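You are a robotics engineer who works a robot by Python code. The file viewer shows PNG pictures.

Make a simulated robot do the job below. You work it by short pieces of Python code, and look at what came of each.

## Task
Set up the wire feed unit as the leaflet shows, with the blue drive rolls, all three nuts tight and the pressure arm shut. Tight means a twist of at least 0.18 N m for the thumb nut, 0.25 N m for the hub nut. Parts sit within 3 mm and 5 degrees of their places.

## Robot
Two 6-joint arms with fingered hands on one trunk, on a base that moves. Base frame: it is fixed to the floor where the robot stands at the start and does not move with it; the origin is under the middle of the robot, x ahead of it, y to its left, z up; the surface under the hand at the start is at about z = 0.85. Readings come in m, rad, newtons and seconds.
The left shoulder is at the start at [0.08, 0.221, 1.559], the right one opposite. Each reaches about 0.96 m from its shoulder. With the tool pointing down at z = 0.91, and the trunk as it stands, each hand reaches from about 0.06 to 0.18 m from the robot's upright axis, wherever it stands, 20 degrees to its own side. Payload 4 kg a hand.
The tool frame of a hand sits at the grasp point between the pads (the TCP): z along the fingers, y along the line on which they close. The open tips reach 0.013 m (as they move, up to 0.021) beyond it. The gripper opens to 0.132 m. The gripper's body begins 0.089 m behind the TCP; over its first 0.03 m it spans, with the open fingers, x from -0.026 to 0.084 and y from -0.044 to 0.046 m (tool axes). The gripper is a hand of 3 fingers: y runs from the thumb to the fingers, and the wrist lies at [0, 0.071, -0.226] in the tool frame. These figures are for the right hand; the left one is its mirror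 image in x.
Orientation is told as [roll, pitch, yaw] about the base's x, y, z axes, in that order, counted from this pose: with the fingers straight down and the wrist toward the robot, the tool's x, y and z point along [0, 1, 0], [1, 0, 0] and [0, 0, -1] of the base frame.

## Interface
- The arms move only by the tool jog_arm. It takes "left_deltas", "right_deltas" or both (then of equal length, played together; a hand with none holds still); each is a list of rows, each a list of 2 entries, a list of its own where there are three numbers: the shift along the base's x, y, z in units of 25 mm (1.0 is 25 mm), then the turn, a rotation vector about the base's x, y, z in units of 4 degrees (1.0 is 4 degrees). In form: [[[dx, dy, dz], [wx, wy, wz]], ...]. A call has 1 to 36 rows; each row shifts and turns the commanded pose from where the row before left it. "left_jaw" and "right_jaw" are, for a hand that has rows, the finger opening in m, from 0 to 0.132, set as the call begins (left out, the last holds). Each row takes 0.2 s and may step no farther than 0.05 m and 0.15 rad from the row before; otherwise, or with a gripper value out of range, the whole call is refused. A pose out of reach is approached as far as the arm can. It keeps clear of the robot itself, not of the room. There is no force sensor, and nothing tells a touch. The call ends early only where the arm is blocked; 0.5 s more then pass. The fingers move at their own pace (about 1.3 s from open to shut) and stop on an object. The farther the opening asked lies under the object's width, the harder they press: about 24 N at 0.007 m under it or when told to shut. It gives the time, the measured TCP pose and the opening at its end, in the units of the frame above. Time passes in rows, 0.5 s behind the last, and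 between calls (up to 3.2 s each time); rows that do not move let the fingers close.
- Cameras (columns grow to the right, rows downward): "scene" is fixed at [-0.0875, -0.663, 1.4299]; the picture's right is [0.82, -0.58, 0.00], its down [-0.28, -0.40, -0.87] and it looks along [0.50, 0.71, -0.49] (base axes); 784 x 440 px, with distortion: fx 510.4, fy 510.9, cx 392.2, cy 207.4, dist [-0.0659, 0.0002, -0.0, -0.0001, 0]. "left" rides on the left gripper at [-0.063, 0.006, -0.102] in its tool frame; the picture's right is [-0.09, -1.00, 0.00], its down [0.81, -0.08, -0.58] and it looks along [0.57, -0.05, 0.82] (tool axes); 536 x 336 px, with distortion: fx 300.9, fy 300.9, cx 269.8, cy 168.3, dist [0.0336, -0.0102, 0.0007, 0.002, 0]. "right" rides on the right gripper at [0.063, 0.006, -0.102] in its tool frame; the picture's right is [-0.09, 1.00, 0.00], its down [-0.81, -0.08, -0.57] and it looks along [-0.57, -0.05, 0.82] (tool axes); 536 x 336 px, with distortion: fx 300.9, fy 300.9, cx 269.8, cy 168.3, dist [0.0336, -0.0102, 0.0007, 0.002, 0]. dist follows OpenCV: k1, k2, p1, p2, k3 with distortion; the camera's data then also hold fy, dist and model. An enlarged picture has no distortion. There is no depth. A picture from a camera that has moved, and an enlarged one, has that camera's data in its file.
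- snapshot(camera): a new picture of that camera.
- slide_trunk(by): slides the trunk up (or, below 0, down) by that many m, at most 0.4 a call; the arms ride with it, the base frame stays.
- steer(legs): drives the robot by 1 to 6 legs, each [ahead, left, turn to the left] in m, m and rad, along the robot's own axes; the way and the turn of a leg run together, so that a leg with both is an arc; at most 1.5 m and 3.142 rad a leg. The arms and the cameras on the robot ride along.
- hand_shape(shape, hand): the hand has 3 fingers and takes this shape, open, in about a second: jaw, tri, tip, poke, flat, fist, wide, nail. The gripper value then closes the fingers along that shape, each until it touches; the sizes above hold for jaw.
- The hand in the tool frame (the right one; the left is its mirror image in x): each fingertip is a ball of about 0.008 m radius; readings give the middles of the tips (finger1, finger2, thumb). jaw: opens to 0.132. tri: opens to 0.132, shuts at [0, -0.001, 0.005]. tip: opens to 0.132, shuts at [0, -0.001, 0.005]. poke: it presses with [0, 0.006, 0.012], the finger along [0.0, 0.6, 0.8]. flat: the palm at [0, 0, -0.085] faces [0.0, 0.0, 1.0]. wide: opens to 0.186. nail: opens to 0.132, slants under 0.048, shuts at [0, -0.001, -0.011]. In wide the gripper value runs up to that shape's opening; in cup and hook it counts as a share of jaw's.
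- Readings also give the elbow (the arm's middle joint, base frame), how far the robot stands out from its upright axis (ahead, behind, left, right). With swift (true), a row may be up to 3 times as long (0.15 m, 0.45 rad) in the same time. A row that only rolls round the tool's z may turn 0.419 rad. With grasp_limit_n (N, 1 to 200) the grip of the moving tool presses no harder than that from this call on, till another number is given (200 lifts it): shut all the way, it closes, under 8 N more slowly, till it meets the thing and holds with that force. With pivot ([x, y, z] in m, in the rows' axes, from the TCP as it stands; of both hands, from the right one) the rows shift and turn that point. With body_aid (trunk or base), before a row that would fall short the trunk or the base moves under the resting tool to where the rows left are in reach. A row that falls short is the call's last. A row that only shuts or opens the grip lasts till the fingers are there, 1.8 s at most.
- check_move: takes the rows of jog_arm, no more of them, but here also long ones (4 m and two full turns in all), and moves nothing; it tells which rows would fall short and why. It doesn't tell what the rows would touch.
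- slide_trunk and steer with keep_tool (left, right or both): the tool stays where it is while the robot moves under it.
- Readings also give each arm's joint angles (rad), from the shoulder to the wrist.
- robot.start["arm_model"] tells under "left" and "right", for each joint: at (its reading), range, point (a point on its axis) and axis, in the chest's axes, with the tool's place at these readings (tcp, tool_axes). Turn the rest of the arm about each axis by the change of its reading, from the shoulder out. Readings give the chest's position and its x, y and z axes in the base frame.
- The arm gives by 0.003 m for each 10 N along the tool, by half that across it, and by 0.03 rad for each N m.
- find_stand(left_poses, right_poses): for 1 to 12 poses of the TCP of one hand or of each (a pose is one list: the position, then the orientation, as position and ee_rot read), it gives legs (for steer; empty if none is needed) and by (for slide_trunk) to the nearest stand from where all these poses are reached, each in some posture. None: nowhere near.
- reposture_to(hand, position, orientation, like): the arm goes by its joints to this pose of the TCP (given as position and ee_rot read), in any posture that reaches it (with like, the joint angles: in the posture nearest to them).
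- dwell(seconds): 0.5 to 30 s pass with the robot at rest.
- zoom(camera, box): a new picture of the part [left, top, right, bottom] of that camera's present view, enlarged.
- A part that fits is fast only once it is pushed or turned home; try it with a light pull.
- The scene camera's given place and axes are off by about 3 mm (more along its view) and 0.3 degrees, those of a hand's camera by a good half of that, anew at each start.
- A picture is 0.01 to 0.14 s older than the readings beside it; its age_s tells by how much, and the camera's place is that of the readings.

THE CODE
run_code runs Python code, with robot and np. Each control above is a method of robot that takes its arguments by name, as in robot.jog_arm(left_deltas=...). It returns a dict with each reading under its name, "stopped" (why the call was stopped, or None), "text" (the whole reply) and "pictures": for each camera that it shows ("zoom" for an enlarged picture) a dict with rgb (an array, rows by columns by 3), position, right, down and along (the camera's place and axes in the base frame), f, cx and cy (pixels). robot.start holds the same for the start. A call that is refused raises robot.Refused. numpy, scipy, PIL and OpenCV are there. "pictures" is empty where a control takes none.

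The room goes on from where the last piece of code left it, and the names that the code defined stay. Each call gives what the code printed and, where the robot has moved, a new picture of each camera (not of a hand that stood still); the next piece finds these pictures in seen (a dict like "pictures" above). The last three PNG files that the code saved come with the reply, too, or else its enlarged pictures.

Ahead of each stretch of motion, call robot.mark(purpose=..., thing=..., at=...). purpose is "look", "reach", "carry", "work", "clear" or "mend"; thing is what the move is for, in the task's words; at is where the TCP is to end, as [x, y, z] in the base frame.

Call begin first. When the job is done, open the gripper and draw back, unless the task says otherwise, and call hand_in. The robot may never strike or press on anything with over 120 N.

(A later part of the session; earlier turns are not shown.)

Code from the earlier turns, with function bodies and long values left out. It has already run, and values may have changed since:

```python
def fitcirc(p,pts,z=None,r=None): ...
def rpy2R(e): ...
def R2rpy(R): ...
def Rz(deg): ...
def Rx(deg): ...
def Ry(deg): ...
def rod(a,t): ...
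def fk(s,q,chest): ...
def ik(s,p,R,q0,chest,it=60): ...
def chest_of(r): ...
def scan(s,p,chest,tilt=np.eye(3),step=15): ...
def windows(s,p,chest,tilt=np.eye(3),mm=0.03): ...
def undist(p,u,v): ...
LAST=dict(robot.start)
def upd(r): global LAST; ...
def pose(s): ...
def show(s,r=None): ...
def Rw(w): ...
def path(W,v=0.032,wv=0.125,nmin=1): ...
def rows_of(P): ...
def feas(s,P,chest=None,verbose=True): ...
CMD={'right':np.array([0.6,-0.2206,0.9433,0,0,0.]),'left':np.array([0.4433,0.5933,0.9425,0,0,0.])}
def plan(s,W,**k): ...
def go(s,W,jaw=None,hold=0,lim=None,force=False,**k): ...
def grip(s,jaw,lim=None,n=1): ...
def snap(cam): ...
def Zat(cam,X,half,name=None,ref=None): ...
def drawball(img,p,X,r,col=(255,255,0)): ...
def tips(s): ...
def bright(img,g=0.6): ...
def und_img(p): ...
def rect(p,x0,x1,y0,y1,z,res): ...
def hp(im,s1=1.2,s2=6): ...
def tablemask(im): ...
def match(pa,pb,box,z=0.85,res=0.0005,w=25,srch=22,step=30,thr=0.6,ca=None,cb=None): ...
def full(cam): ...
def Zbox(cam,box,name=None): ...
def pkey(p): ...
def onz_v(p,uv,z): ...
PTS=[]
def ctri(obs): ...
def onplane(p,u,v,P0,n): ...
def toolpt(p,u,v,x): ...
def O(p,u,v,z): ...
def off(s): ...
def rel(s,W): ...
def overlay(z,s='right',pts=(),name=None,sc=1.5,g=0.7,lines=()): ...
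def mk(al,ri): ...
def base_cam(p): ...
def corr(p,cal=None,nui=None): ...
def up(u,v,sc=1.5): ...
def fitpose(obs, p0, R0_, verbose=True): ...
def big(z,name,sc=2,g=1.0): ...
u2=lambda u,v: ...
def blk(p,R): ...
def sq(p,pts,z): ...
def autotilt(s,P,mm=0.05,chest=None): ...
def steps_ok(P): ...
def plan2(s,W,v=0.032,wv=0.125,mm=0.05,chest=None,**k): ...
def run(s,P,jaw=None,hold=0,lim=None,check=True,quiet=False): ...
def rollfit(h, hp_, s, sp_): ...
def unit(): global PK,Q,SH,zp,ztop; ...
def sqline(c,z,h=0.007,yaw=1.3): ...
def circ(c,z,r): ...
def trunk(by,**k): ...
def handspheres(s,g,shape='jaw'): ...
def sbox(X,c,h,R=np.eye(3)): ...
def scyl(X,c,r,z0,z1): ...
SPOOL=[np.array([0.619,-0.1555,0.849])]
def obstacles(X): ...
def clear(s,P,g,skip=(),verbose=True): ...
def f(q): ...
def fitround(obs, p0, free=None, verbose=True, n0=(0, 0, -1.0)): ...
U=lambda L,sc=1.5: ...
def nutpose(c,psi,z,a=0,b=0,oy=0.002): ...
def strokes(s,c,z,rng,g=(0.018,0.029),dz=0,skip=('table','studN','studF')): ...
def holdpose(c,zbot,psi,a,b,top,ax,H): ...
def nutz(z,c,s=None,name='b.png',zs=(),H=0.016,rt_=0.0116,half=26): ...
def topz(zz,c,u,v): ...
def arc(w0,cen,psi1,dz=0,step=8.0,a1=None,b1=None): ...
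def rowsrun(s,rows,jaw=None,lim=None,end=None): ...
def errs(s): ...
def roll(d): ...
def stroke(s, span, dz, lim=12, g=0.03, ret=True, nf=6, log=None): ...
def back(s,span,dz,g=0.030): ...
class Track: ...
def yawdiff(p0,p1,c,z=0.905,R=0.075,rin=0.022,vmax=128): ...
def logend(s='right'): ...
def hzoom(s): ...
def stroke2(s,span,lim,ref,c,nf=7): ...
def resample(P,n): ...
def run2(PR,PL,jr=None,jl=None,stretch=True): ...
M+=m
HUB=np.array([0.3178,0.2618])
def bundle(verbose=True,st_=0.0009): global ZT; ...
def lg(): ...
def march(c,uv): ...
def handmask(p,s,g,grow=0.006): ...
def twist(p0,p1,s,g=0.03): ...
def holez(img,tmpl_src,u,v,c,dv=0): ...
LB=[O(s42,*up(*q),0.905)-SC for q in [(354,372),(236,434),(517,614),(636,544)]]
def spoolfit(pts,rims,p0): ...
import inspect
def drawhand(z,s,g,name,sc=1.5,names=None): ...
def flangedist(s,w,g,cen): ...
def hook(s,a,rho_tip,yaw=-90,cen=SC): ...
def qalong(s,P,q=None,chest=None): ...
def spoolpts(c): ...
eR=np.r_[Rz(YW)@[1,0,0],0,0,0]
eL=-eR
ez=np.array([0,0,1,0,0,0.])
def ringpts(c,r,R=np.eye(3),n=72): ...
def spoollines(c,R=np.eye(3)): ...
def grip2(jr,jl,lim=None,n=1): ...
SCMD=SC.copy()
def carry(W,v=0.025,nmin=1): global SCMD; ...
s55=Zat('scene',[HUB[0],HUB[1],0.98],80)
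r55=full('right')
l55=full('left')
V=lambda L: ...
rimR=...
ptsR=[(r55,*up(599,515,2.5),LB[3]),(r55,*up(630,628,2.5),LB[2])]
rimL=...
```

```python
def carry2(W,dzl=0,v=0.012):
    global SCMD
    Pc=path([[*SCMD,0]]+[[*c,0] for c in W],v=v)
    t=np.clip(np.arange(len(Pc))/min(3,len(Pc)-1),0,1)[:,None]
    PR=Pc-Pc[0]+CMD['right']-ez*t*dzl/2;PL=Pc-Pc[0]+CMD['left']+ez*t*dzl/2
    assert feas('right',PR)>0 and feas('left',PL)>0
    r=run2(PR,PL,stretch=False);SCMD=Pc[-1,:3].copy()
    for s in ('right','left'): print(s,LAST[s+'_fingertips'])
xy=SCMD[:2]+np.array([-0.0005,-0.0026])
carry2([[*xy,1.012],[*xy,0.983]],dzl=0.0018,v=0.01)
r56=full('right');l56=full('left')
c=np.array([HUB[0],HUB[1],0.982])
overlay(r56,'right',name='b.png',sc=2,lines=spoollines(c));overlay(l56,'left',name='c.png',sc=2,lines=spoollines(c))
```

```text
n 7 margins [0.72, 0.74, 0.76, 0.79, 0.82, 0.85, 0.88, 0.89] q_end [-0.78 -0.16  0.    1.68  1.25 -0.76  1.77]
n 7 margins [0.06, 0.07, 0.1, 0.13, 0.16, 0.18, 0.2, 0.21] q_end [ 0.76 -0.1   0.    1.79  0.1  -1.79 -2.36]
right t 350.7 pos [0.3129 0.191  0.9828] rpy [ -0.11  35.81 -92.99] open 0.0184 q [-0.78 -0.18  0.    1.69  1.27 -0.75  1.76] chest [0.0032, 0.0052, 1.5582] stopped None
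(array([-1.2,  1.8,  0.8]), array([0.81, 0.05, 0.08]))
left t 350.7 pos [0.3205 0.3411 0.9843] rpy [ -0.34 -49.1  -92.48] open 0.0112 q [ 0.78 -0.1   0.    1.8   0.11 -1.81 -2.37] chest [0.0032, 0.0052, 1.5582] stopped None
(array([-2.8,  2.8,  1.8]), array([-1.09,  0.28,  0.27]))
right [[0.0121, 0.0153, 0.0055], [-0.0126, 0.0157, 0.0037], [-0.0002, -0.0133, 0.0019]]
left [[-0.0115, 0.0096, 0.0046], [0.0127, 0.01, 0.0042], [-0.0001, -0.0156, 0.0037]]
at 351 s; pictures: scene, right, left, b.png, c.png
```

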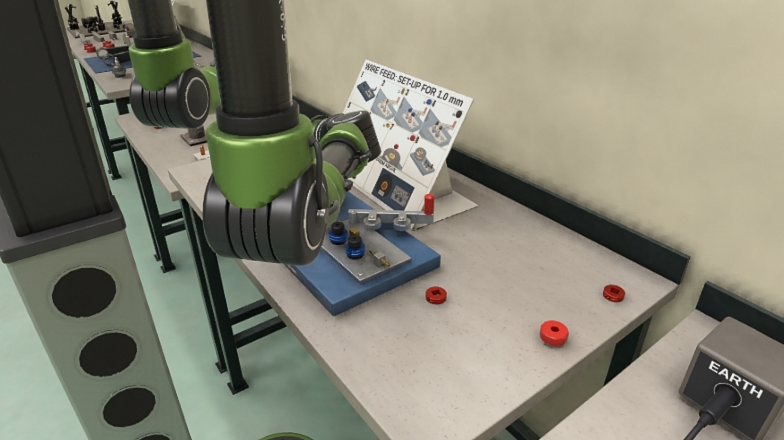

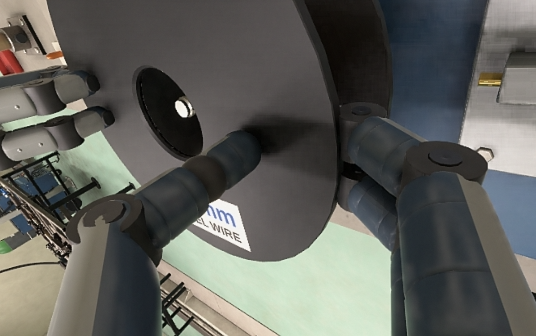

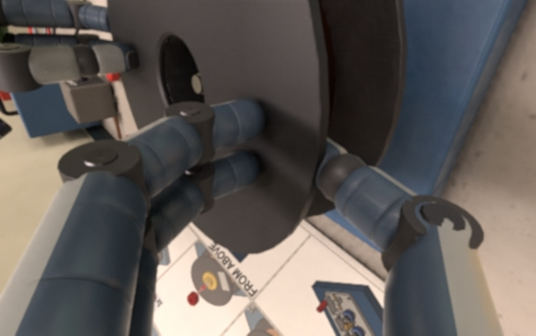

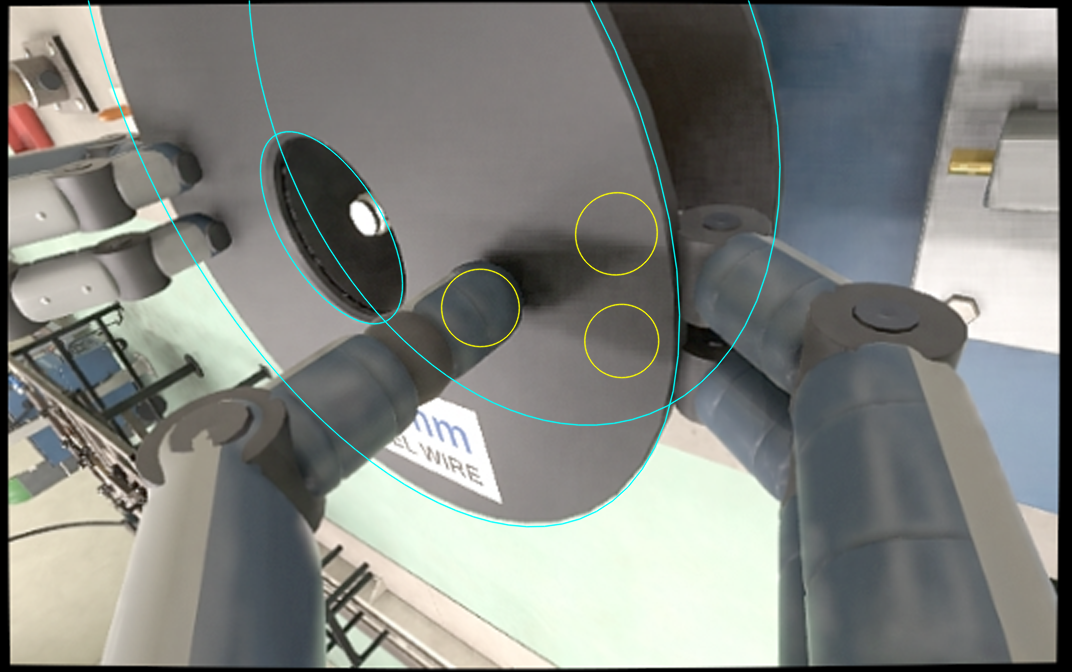

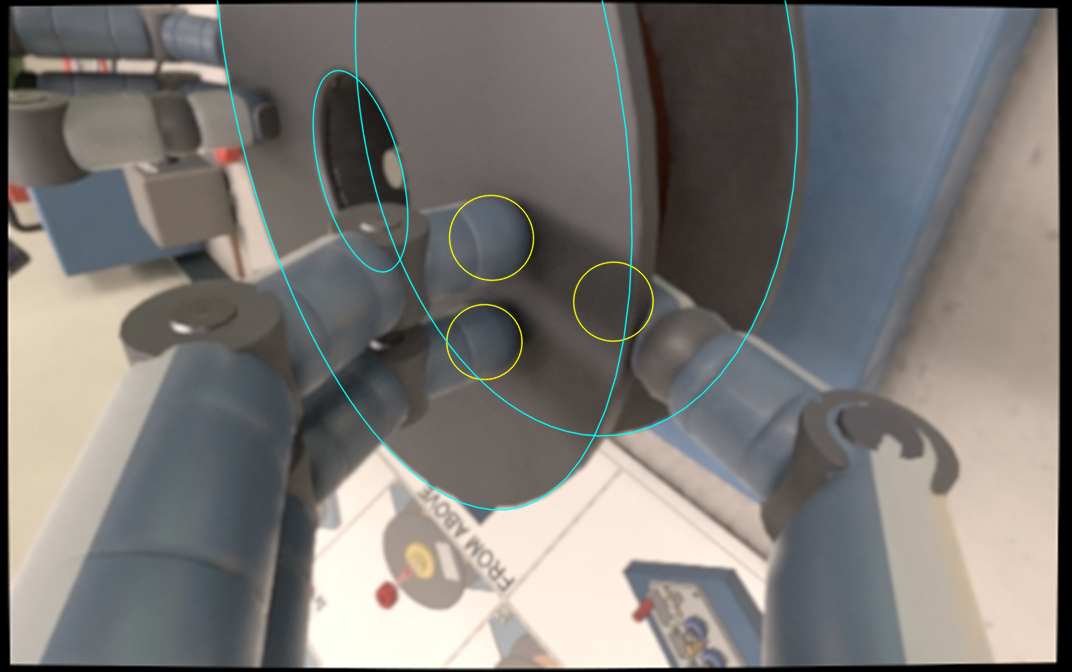

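```python
carry2([[*xy,0.9425]],v=0.009)
r57=full('right');l57=full('left')
c=np.array([HUB[0],HUB[1],0.943])
overlay(r57,'right',name='b.png',sc=2,lines=spoollines(c),pts=[[HUB[0],HUB[1],0.9712]]);overlay(l57,'left',name='c.png',sc=2,lines=spoollines(c),pts=[[HUB[0],HUB[1],0.9712]])
```

```text
n 6 margins [0.88, 0.9, 0.93, 0.96, 0.99, 1.01, 1.01] q_end [-0.77 -0.14  0.    1.54  1.37 -0.73  1.6 ]
n 6 margins [0.21, 0.22, 0.25, 0.28, 0.3, 0.32, 0.33] q_end [ 0.75 -0.1   0.    1.68  0.1  -1.68 -2.37]
right t 352.5 pos [0.3136 0.1889 0.944 ] rpy [ -0.11  36.1  -93.16] open 0.0186 q [-0.78 -0.15  0.    1.55  1.4  -0.72  1.58] chest [0.003, 0.0041, 1.5584] stopped None
(array([-0.5, -0.3,  2.5]), array([ 1.1 ,  0.03, -0.1 ]))
left t 352.5 pos [0.3225 0.3412 0.9455] rpy [ -0.46 -48.99 -92.48] open 0.0111 q [ 0.77 -0.09  0.    1.68  0.1  -1.7  -2.39] chest [0.003, 0.0041, 1.5584] stopped None
(array([-0.8,  2.9,  3.5]), array([-0.97,  0.35,  0.18]))
right [[0.0121, 0.0153, 0.0055], [-0.0124, 0.0146, 0.0042], [-0.0002, -0.0133, 0.0019]]
left [[-0.0123, 0.0115, 0.004], [0.0123, 0.011, 0.005], [-0.0001, -0.0156, 0.0037]]
at 353 s; pictures: scene, right, left, b.png, c.png
```

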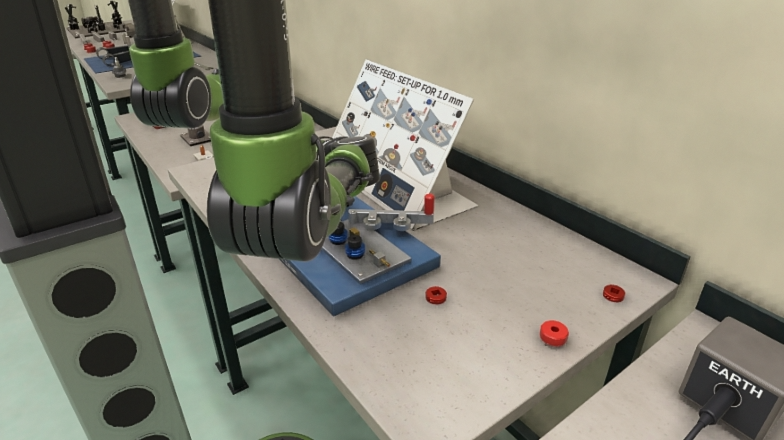

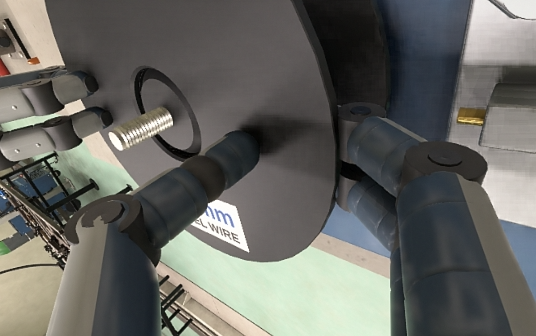

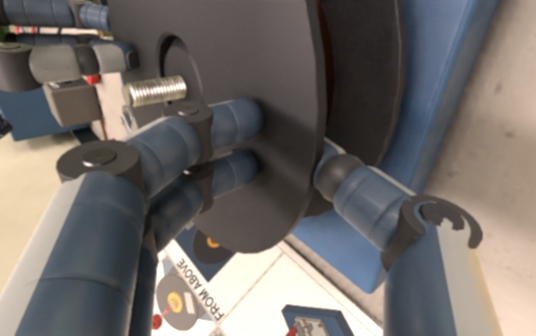

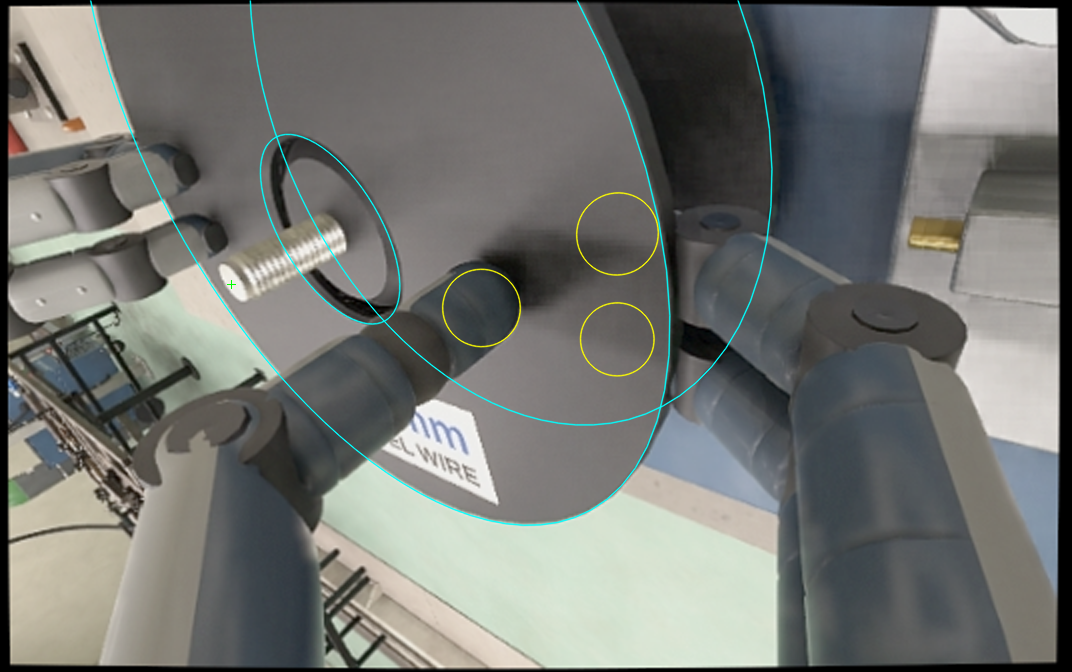

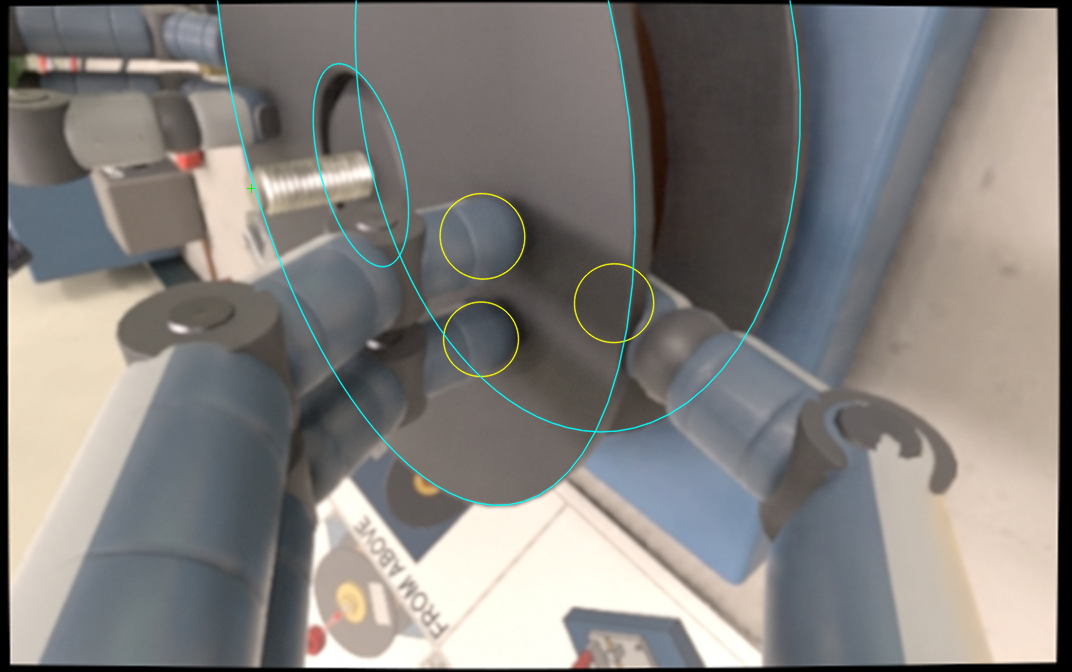

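```python
SPOOL[0]=np.array([HUB[0],HUB[1],0.888]);ST=np.array([HUB[0],HUB[1],0.943])
wR=CMD['right'].copy();wL=CMD['left'].copy()
WASH=np.array([0.316,0.465]);HN=np.array([0.466,-0.32])
PR=plan('right',[wR+eR*0.015+ez*0.008,wR+eR*0.027+ez*0.042,[0.335,0.08,1.02,-92,26,0],[0.39,-0.08,1.01,-90,12,0],[0.45,-0.26,0.965,-86,2,0],[HN[0],HN[1],0.915,-85,0,0]],v=0.034)
PL=plan('left',[wL+eL*0.016+ez*0.006,wL+eL*0.034+ez*0.025,[0.321,0.425,0.975,-100,-26,0],[0.317,0.458,0.95,-106,-7,0],[WASH[0],WASH[1],0.915,-108,0,0]],v=0.02)
for s,P,g in (('right',PR,0.066),('left',PL,0.06)):
    feas(s,P);D=path(P,v=0.004);print(len(P),(np.min([flangedist(s,w,g,ST) for w in D],0)*1000).round(1));clear(s,D,g,skip=('spool',));print(P[:5].round(4))
clear('left',[PL[-1]],0.132)
```

```text
n 19 margins [1.01, 0.97, 0.84, 0.74, 0.66, 0.61, 0.59, 0.58, 0.53, 0.44, 0.36, 0.29, 0.22, 0.17, 0.13, 0.11, 0.1, 0.11, 0.14, 0.16] q_end [ 0.41  0.14  0.    1.39  0.63 -1.85  1.15]
20 [  8.9  16.3   8.9  11.1 899.5]
 clear: [('in', 7.6, 2, 'f+mid'), ('tube', 9.2, 0, 'f+mid'), ('hub', 13.4, 0, 'thnail'), ('slab', 21.8, 0, 'f+nail'), ('plate', 23.2, 3, 'f+nail')]
[[  0.3141   0.1892   0.9415 -93.      35.       0.    ]
 [  0.3133   0.1744   0.9493 -93.      35.       0.    ]
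 [  0.3127   0.1634   0.9816 -93.      35.       0.    ]
 [  0.3166   0.1411   1.001  -92.8195  33.3006   0.    ]
 [  0.3263   0.1082   1.0154 -92.3782  29.253    0.    ]]
n 13 margins [0.33, 0.32, 0.29, 0.25, 0.26, 0.31, 0.38, 0.46, 0.47, 0.47, 0.49, 0.52, 0.55, 0.57] q_end [ 0.68 -0.27  0.    1.82 -0.44 -0.98 -2.43]
14 [ 16.5  15.9  15.9   7.9 899.5]
 clear: [('slab', 18.9, 0, 'thnail'), ('hub', 25.8, 0, 'f+nail'), ('table', 50.5, 46, 'f+nail'), ('leaflet', 155.8, 46, 'th'), ('tube', 175.4, 0, 'f-nail')]
[[  0.3233   0.3383   0.942  -93.     -48.       0.    ]
 [  0.3237   0.3468   0.9445 -93.     -48.       0.    ]
 [  0.3245   0.3605   0.9542 -93.     -48.       0.    ]
 [  0.3251   0.372    0.9669 -93.     -48.       0.    ]
 [  0.3246   0.3857   0.9705 -93.8286 -45.4001   0.    ]]
 clear: [('spool', 18.4, 0, 'f-mid'), ('slab', 25.1, 0, 'f-nail'), ('table', 50.5, 0, 'f+nail'), ('hub', 94.4, 0, 'f-mid'), ('leaflet', 151.1, 0, 'th')]
at 353 s; pictures: none, as the robot has not moved
```

```python
robot.mark(purpose='clear',thing='spool',at=[float(x) for x in (wR+eR*0.027+ez*0.042)[:3]])
grip2(0.062,0.058)
robot.mark(purpose='reach',thing='yellow washer',at=[float(x) for x in PL[-1][:3]])
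run2(PR,PL,stretch=False)
r=upd(robot.hand_shape(shape='nail',hand='left'));show('left')
s60=Zat('scene',[0.316,0.465,0.86],30);l60=Zat('left',[0.316,0.465,0.86],120);lf60=full('left')
overlay(s60,None,name='a.png');overlay(l60,None,name='b.png',sc=2);
s61=Zat('scene',[HUB[0],HUB[1],0.92],80);overlay(s61,None,name='c.png',lines=spoollines(ST))
```

```text
right t 354.7 pos [0.3132 0.1885 0.9426] rpy [ -0.29  34.95 -93.28] open 0.061 q [-0.78 -0.14  0.    1.55  1.37 -0.72  1.62] chest [0.0027, 0.0009, 1.559] stopped None
  tips [[0.012, 0.0379, 0.0049], [-0.0125, 0.0388, 0.0051], [-0.0005, -0.04, 0.0032]] (array([-0.9, -0.7,  1.1]), array([-0.04,  0.24, -0.11]))
left t 354.7 pos [0.3205 0.3371 0.9443] rpy [ -0.17 -47.96 -92.59] open 0.0576 q [ 0.76 -0.11  0.    1.69  0.09 -1.69 -2.38] chest [0.0027, 0.0009, 1.559] stopped None
  tips [[-0.012, 0.0367, 0.0049], [0.0126, 0.0372, 0.0058], [-0.0005, -0.0377, 0.0044]] (array([-2.8, -1.2,  2.3]), array([0.05, 0.11, 0.28]))
right t 359.7 pos [ 0.4649 -0.3194  0.9161] rpy [  0.     0.   -84.74] open 0.061 q [ 0.41  0.13  0.    1.41  0.63 -1.86  1.15] chest [0.0029, 0.0, 1.5572] stopped None
(array([-1.1,  0.6,  1.1]), array([-0.  , -0.  ,  0.26]))
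left t 359.7 pos [0.3138 0.4623 0.9178] rpy [   0.      0.   -107.95] open 0.0577 q [ 0.7  -0.28  0.    1.83 -0.42 -0.97 -2.44] chest [0.0029, 0.0, 1.5572] stopped None
(array([-2.2, -2.7,  2.8]), array([ 0.  , -0.  ,  0.05]))
left t 360.6 pos [0.3138 0.4625 0.9178] rpy [   0.      0.   -107.95] open 0.1317 q [ 0.7  -0.28  0.    1.83 -0.42 -0.97 -2.44] chest [0.0029, 0.0001, 1.5572] stopped None
at 361 s; pictures: scene, right, left, a.png, b.png, c.png
```

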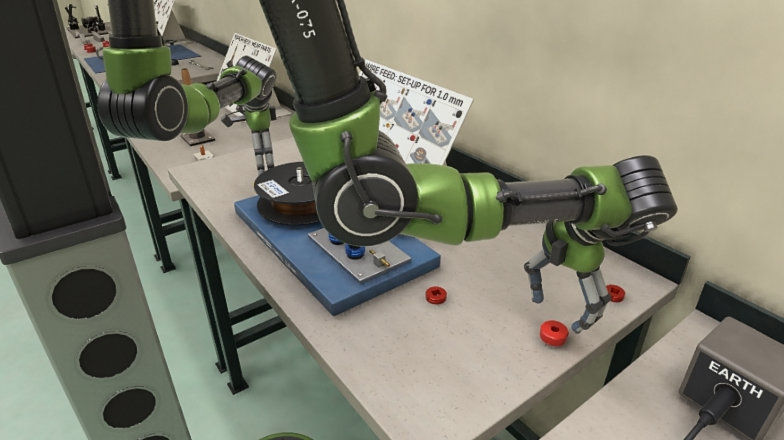

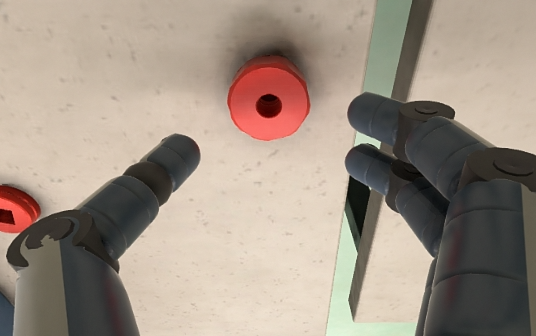

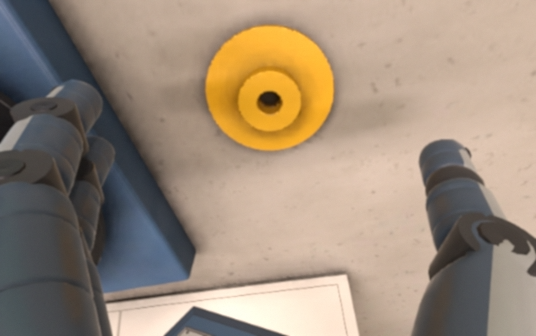

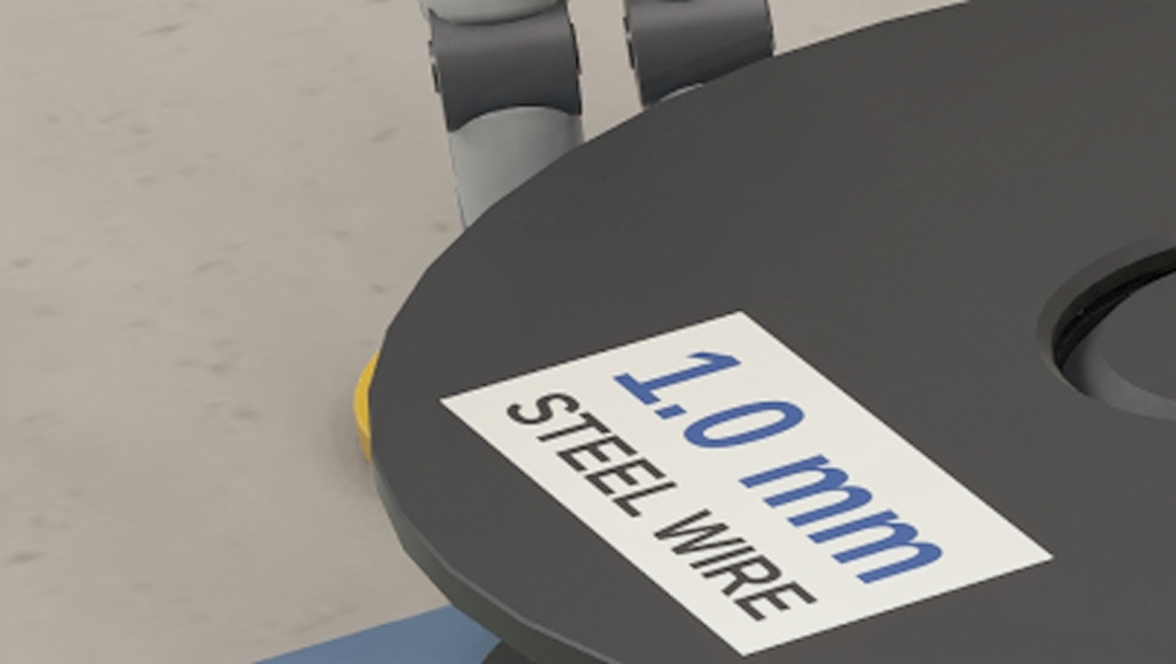

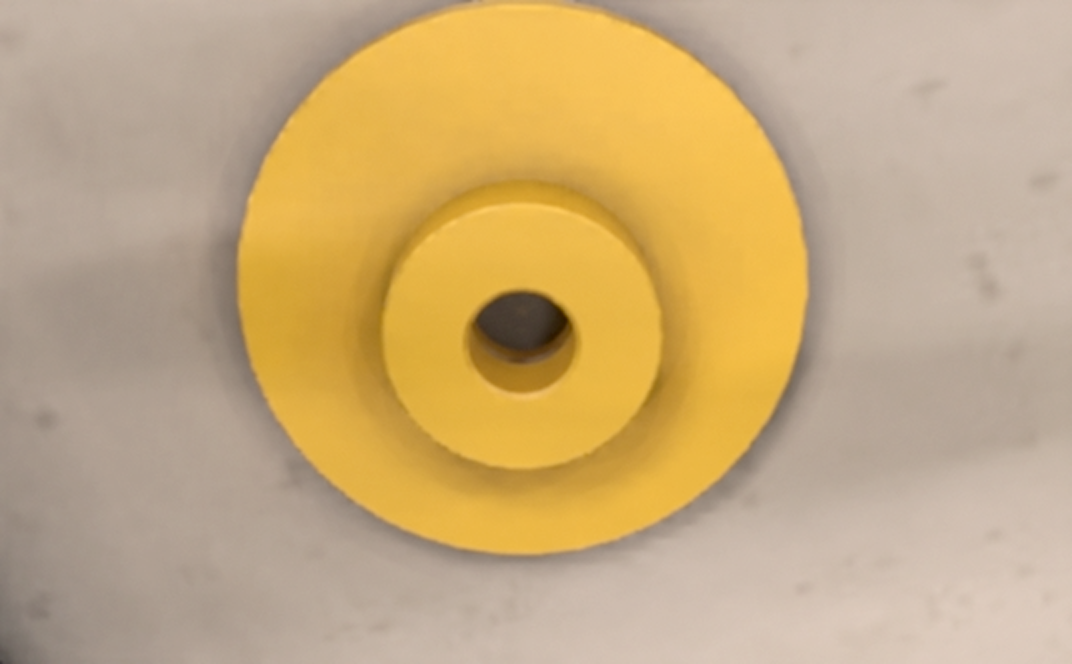

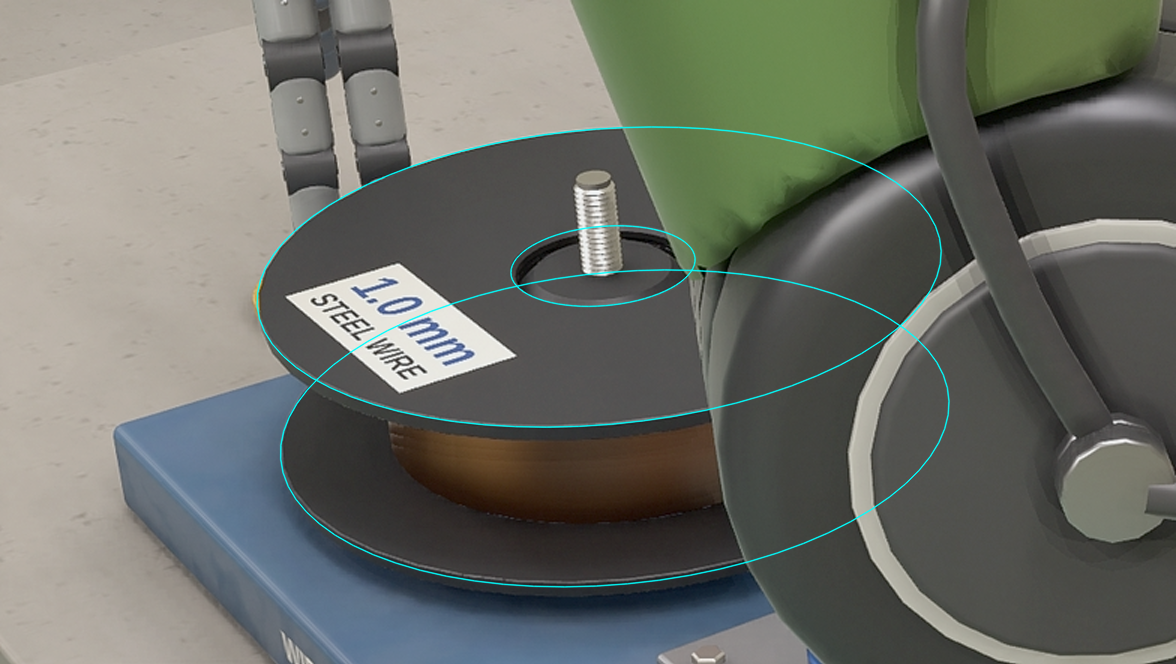

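```python
disc=U([(238,270),(252,195),(300,105),(380,40),(680,50),(760,125),(800,215),(807,285),(785,385),(720,475),(620,538),(520,554),(420,536),(320,472),(260,380)],2)
boss=U([(384,330),(398,270),(440,225),(520,201),(600,224),(648,275),(661,335),(645,395),(595,448),(522,468),(450,449),(400,398)],2)
hole=U([(463,340),(480,303),(522,287),(565,303),(580,341),(563,381),(522,398),(480,381)],2)
cl=corr(l60)
print('disc',fitcirc(cl,disc,0.854))
for z in (0.862,0.864,0.866,0.868): print(z,'boss',fitcirc(cl,boss,z),'hole',fitcirc(cl,hole,z)[0])
print(LAST['left_fingertips'],errs('left'))
s62=Zat('scene',[HN[0],HN[1],0.865],30);r62=Zat('right',[HN[0],HN[1],0.868],90)
overlay(s62,None,name='a.png');overlay(r62,None,name='b.png',sc=2)
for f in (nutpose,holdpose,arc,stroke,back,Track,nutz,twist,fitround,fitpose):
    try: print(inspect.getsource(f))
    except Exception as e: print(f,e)
```

```text
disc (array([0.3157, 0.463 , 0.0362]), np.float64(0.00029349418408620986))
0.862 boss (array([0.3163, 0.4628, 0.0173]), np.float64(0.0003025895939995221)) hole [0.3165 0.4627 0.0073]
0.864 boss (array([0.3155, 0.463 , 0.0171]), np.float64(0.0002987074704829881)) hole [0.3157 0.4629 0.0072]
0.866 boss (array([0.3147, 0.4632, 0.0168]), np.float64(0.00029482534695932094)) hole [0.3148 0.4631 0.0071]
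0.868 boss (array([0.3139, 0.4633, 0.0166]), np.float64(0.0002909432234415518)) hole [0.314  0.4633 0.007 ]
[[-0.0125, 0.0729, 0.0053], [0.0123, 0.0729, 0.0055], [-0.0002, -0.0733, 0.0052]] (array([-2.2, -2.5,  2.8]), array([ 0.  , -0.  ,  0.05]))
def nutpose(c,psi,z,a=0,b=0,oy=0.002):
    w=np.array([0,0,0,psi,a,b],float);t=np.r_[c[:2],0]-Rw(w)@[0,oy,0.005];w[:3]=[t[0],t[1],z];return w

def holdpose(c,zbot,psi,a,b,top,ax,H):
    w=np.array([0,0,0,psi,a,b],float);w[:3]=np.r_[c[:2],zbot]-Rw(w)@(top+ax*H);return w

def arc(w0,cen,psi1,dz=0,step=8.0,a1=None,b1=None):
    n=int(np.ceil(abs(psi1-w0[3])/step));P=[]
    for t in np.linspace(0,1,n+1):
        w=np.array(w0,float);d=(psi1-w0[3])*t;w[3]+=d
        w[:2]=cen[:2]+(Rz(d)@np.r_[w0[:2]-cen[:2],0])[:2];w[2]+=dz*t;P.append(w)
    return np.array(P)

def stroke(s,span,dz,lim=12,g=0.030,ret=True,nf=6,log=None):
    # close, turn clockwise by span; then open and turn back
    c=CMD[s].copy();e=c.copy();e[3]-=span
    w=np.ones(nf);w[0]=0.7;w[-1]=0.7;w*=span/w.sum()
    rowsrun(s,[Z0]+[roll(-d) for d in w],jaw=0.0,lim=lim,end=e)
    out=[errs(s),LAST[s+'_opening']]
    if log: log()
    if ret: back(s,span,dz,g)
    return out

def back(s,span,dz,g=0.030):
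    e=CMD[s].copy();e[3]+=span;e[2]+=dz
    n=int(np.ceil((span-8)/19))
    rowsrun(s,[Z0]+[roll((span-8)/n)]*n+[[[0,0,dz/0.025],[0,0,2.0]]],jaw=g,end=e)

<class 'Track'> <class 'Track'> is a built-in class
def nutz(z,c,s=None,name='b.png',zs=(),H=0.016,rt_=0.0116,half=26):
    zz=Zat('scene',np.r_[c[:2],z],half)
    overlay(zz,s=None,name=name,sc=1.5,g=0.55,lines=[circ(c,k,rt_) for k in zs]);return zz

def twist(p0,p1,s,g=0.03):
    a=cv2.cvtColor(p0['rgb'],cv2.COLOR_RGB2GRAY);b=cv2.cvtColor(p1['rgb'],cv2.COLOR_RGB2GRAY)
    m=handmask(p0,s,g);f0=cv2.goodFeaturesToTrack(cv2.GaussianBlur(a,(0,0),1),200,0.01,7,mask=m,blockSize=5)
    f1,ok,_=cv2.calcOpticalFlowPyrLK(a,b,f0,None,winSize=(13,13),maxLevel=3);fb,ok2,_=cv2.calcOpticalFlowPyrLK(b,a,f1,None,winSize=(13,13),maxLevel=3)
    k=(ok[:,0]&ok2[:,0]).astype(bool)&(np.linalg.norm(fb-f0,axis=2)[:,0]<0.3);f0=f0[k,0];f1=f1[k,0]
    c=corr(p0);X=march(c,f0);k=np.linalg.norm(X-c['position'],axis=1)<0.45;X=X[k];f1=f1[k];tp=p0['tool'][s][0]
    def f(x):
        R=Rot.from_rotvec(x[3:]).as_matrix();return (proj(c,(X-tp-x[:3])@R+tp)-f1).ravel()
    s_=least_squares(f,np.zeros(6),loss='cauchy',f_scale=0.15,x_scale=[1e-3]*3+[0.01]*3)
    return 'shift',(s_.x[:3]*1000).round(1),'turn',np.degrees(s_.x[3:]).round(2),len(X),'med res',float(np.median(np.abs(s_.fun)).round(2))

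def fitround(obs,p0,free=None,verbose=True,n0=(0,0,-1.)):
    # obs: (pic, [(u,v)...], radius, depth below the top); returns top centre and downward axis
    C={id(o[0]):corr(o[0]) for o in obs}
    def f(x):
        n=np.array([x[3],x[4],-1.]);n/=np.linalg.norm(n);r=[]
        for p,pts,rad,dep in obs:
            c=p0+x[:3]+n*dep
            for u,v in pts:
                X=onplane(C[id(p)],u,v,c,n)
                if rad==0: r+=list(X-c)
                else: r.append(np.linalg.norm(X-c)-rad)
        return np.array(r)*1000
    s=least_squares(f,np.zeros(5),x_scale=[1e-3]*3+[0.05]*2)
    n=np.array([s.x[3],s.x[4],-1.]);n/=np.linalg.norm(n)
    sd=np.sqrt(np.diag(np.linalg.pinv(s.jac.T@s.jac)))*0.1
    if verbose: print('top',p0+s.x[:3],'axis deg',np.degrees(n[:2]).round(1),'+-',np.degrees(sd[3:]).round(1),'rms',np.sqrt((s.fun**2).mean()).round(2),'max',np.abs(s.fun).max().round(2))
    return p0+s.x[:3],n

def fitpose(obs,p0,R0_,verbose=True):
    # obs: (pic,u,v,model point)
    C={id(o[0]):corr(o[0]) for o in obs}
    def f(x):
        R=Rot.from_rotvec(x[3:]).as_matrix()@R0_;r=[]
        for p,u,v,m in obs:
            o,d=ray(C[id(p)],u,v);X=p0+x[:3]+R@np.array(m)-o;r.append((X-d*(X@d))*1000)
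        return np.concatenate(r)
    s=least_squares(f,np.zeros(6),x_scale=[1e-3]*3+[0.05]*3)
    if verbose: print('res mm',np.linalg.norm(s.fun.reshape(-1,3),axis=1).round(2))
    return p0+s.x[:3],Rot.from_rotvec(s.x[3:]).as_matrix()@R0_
at 361 s; pictures: a.png, b.png
```

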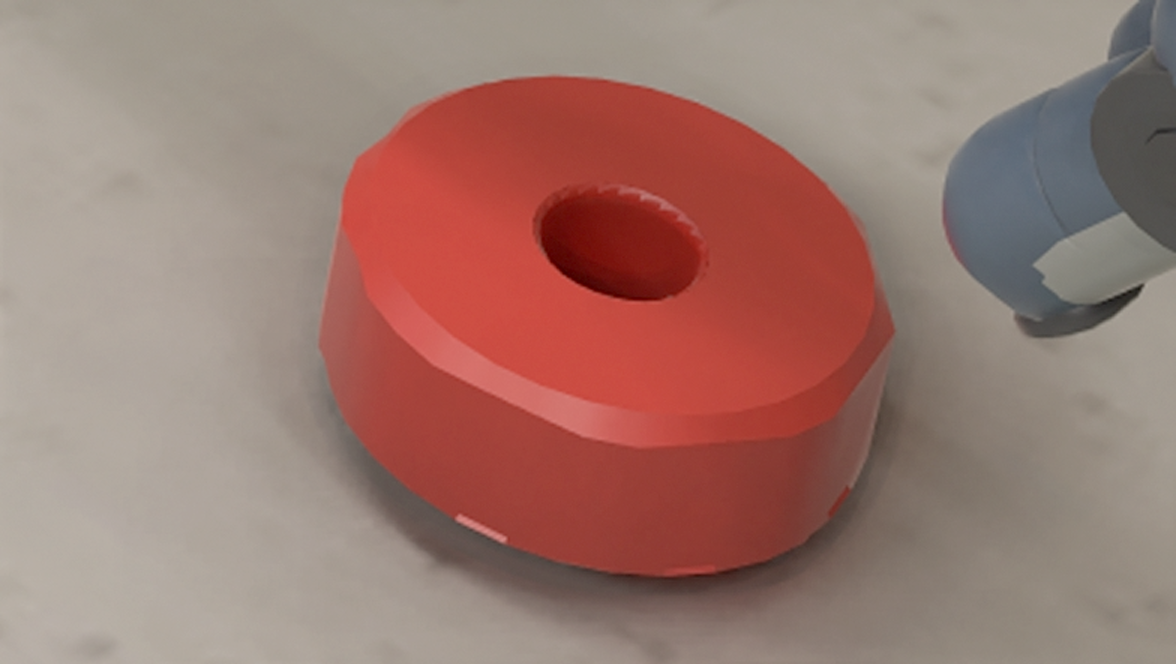

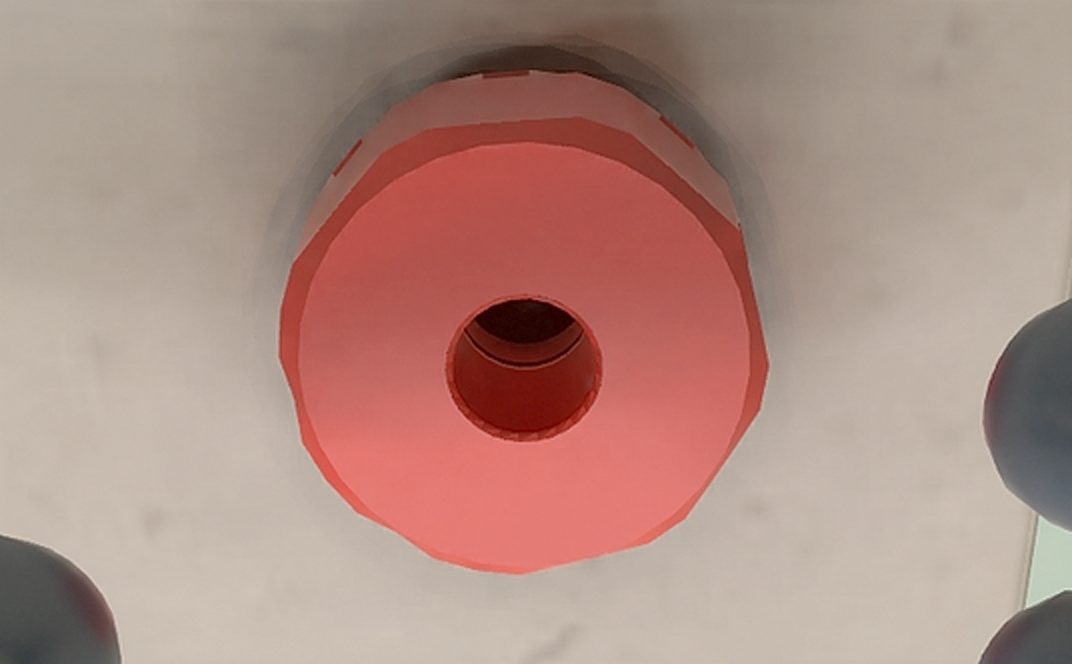

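```python
WASH=np.array([0.3157,0.4630])
w=rel('left',[nutpose(WASH,-108,0.8545,oy=0.0015)])[0];print(w)
P=plan('left',[np.r_[w[:2],0.885,w[3:]],w],v=0.011)
robot.mark(purpose='reach',thing='yellow washer',at=[float(x) for x in w[:3]])
run('left',P,jaw=0.044);print(LAST['left_fingertips'])
lf61=full('left');l61=Zat('left',[WASH[0],WASH[1],0.86],150)
overlay(l61,'left',name='b.png',sc=2,lines=[circ(WASH,0.854,0.036),circ(WASH,0.864,0.017)])
```

```text
[   0.3184    0.4669    0.8517 -108.        0.        0.    ]
left t 362.8 pos [0.3161 0.4656 0.8522] rpy [   0.11    0.   -107.95] open 0.044 q [ 0.7  -0.23  0.    1.6  -0.48 -0.81 -2.34] chest [0.0028, 0.0, 1.5572] stopped None
 err mm [-2.3 -1.3  0.5] deg [-0.04 -0.11  0.05]
[[-0.0129, 0.0298, -0.0101], [0.0128, 0.0302, -0.0112], [-0.0008, -0.0305, -0.0128]]
at 363 s; pictures: scene, left, b.png
```

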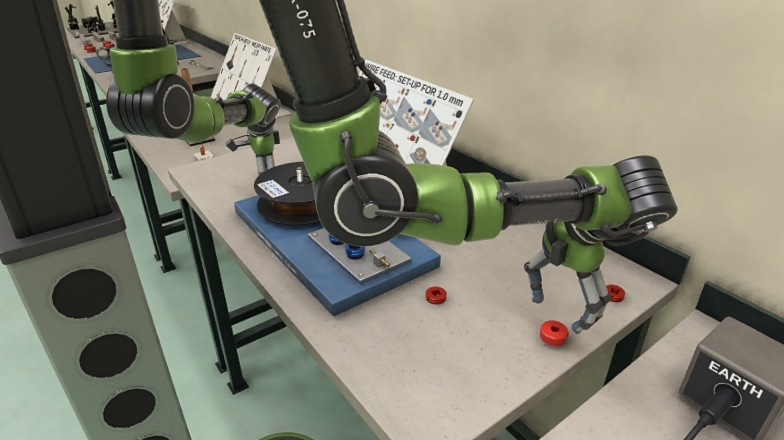

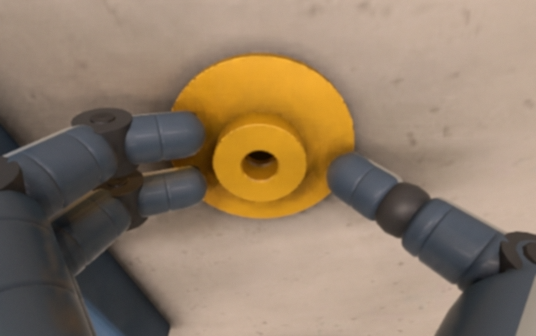

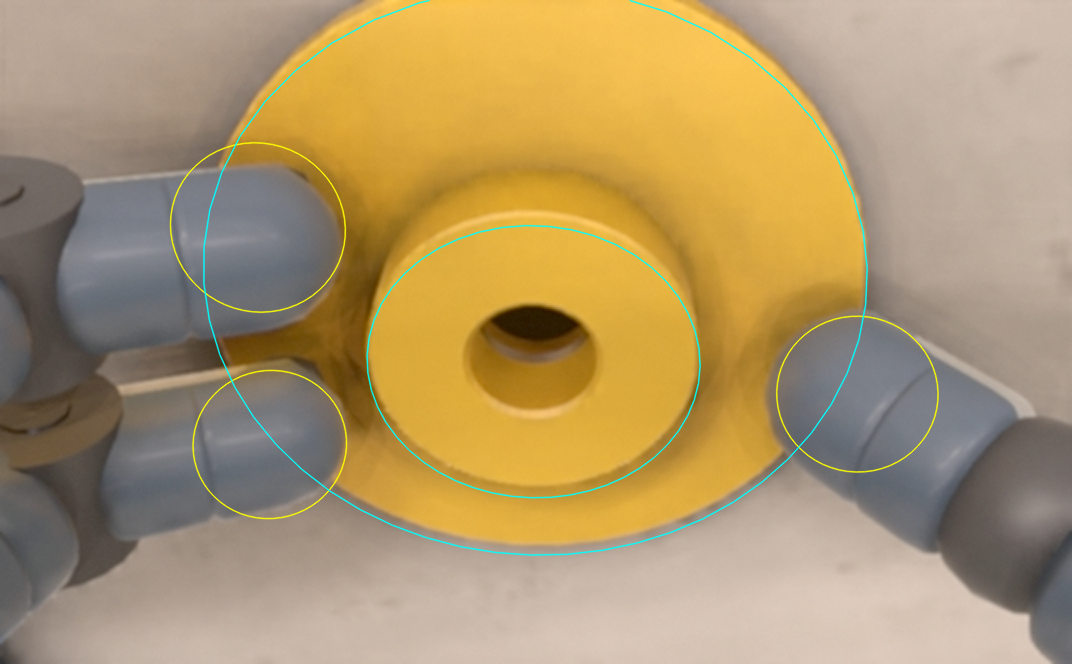

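```python
w=CMD['left']-ez*0.002
run('left',np.array([CMD['left'],w]),quiet=True)
grip('left',0.0,6)
P=np.array([w,w+ez*0.002,w+ez*0.003,w+ez*0.008,w+ez*0.016,w+ez*0.024])
robot.mark(purpose='carry',thing='yellow washer',at=[float(HUB[0]),float(HUB[1]),0.945])
run('left',P);print(LAST['left_fingertips'])
l62=Zat('left',pose('left')[0]+[0,0,0.008],150)
overlay(l62,'left',name='b.png',sc=2)
```

```text
left t 364.6 pos [0.3181 0.4654 0.8529] rpy [   0.23    0.23 -107.95] open 0.0278 q [ 0.69 -0.23  0.    1.6  -0.49 -0.81 -2.34] chest [0.0028, 0.0, 1.5572] stopped None
 tips [[-0.0118, 0.0255, -0.0094], [0.0118, 0.0246, -0.0116], [0.0001, -0.0197, -0.0119]]
left t 366.2 pos [0.3167 0.4658 0.8746] rpy [   0.23    0.06 -107.83] open 0.0278 q [ 0.7  -0.25  0.    1.68 -0.46 -0.87 -2.38] chest [0.0029, 0.0001, 1.5571] stopped None
 err mm [-1.7 -1.1  0.9] deg [-0.02 -0.24  0.17]
[[-0.0116, 0.0238, -0.0111], [0.0119, 0.0222, -0.0114], [-0.0007, -0.0194, -0.0134]]
at 366 s; pictures: scene, left, b.png
```

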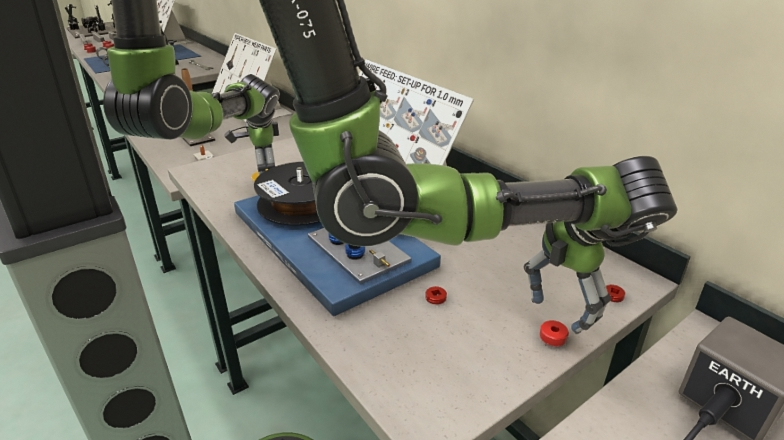

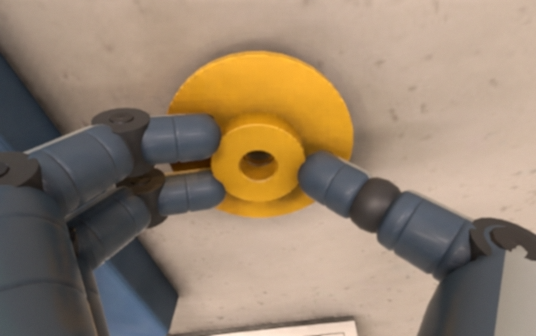

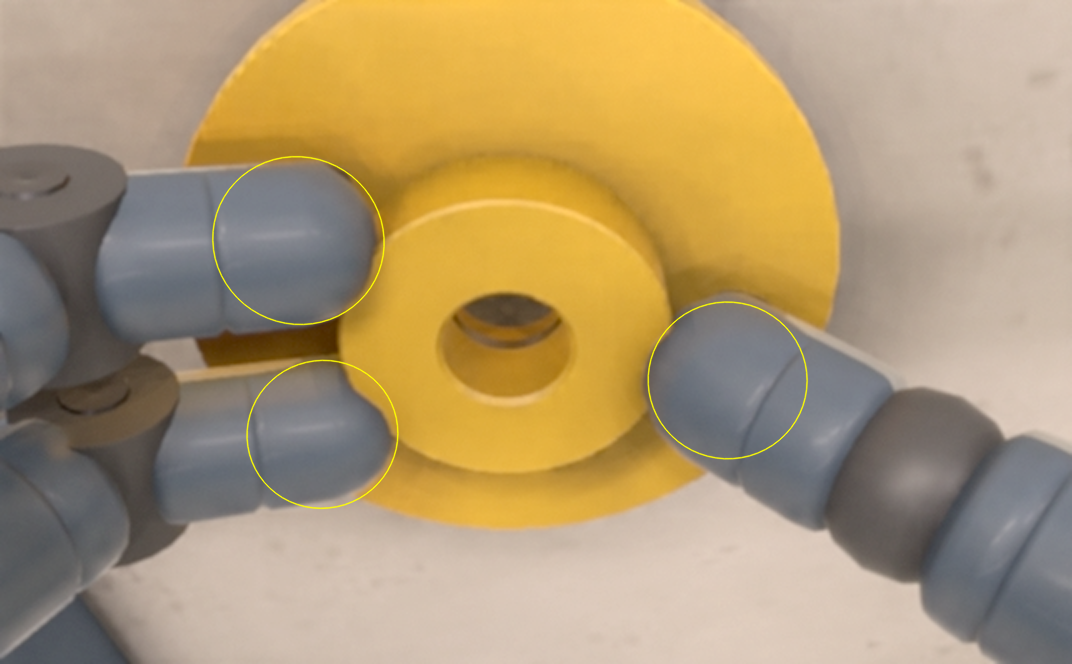

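```python
pT,RT=pose('left')
obs=[(l62,U([(188,165),(215,95),(260,35),(740,35),(805,125),(838,220),(836,300),(700,477),(610,517),(520,528),(420,516)],2),0.036,0.010),
     (l62,U([(390,236),(440,210),(505,200),(580,213),(640,255),(668,305),(640,415),(580,458),(505,472),(440,462),(400,440),(340,345)],2),0.0169,0),
     (l62,U([(437,345),(455,308),(505,289),(556,308),(575,347),(556,387),(506,405),(456,387)],2),0.007,0)]
c,n=fitround(obs,pT+[0,0,0.011])
wtop=RT.T@(c-pT);wax=RT.T@n;print('in tool',wtop,wax)
bL=np.array([0.0017,0.0011,-0.0009,0,0,0])
w=holdpose(HUB,0.9755,-108,0,0,wtop,np.array([0,0,1.]),0.014)+bL;print(w)
c0=CMD['left']
P=plan('left',[[c0[0],c0[1]-0.008,0.94,-108],[0.319,0.40,0.988,-108],[0.319,0.30,0.992,-108],w],v=0.022)
feas('left',P);clear('left',P,0.028)
print(P.round(3)[:,:3])
```

```text
top [0.3142 0.4632 0.8866] axis deg [-1.1 -0.4] +- [0.1 0.1] rms 0.23 max 0.61
in tool [-0.0015  0.0032 -0.012 ] [-0.0207  0.0135  0.9997]
[   0.322     0.2655    0.9766 -108.        0.        0.    ]
n 15 margins [0.63, 0.61, 0.58, 0.56, 0.55, 0.57, 0.52, 0.48, 0.45, 0.43, 0.42, 0.41, 0.4, 0.41, 0.44, 0.45] q_end [-0.1  -0.43  0.    2.11 -0.68 -1.52 -1.81]
 clear: [('hub', 2.2, 13, 'f-nail'), ('table', 9.2, 0, 'f+nail'), ('spool', 18.1, 15, 'f+nail'), ('slab', 44.9, 0, 'f-mid'), ('tube', 115.0, 15, 'f-mid')]
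[[0.318 0.467 0.874]
 [0.318 0.467 0.885]
 [0.318 0.465 0.908]
 [0.318 0.462 0.927]
 [0.318 0.457 0.944]
 [0.319 0.446 0.961]
 [0.319 0.428 0.977]
 [0.319 0.408 0.986]
 [0.319 0.389 0.989]
 [0.319 0.369 0.99 ]
 [0.319 0.348 0.991]
 [0.319 0.326 0.992]
 [0.319 0.305 0.992]
 [0.32  0.286 0.988]
 [0.321 0.272 0.981]
 [0.322 0.265 0.977]]
at 366 s; pictures: none, as the robot has not moved
```

```python
run('left',P)
SP=np.array([HUB[0],HUB[1],0.9712])
s63=Zat('scene',SP+[0,0,0.003],36);l63=Zat('left',SP+[0,0,0.012],150)
pT,RT=pose('left');c=pT+RT@wtop;print('washer top',c)
overlay(s63,None,name='a.png',pts=[SP]);overlay(l63,None,name='b.png',sc=2,pts=[SP])
```

```text
left t 369.8 pos [0.3206 0.2645 0.9777] rpy [   0.11    0.06 -107.83] open 0.0273 q [-0.11 -0.44  0.    2.13 -0.68 -1.52 -1.8 ] chest [0.0026, -0.0002, 1.5572] stopped None
 err mm [-1.4 -1.   1.1] deg [ 0.02 -0.13  0.17]
washer top [0.3181 0.2619 0.9897]
at 370 s; pictures: scene, left, a.png, b.png
```

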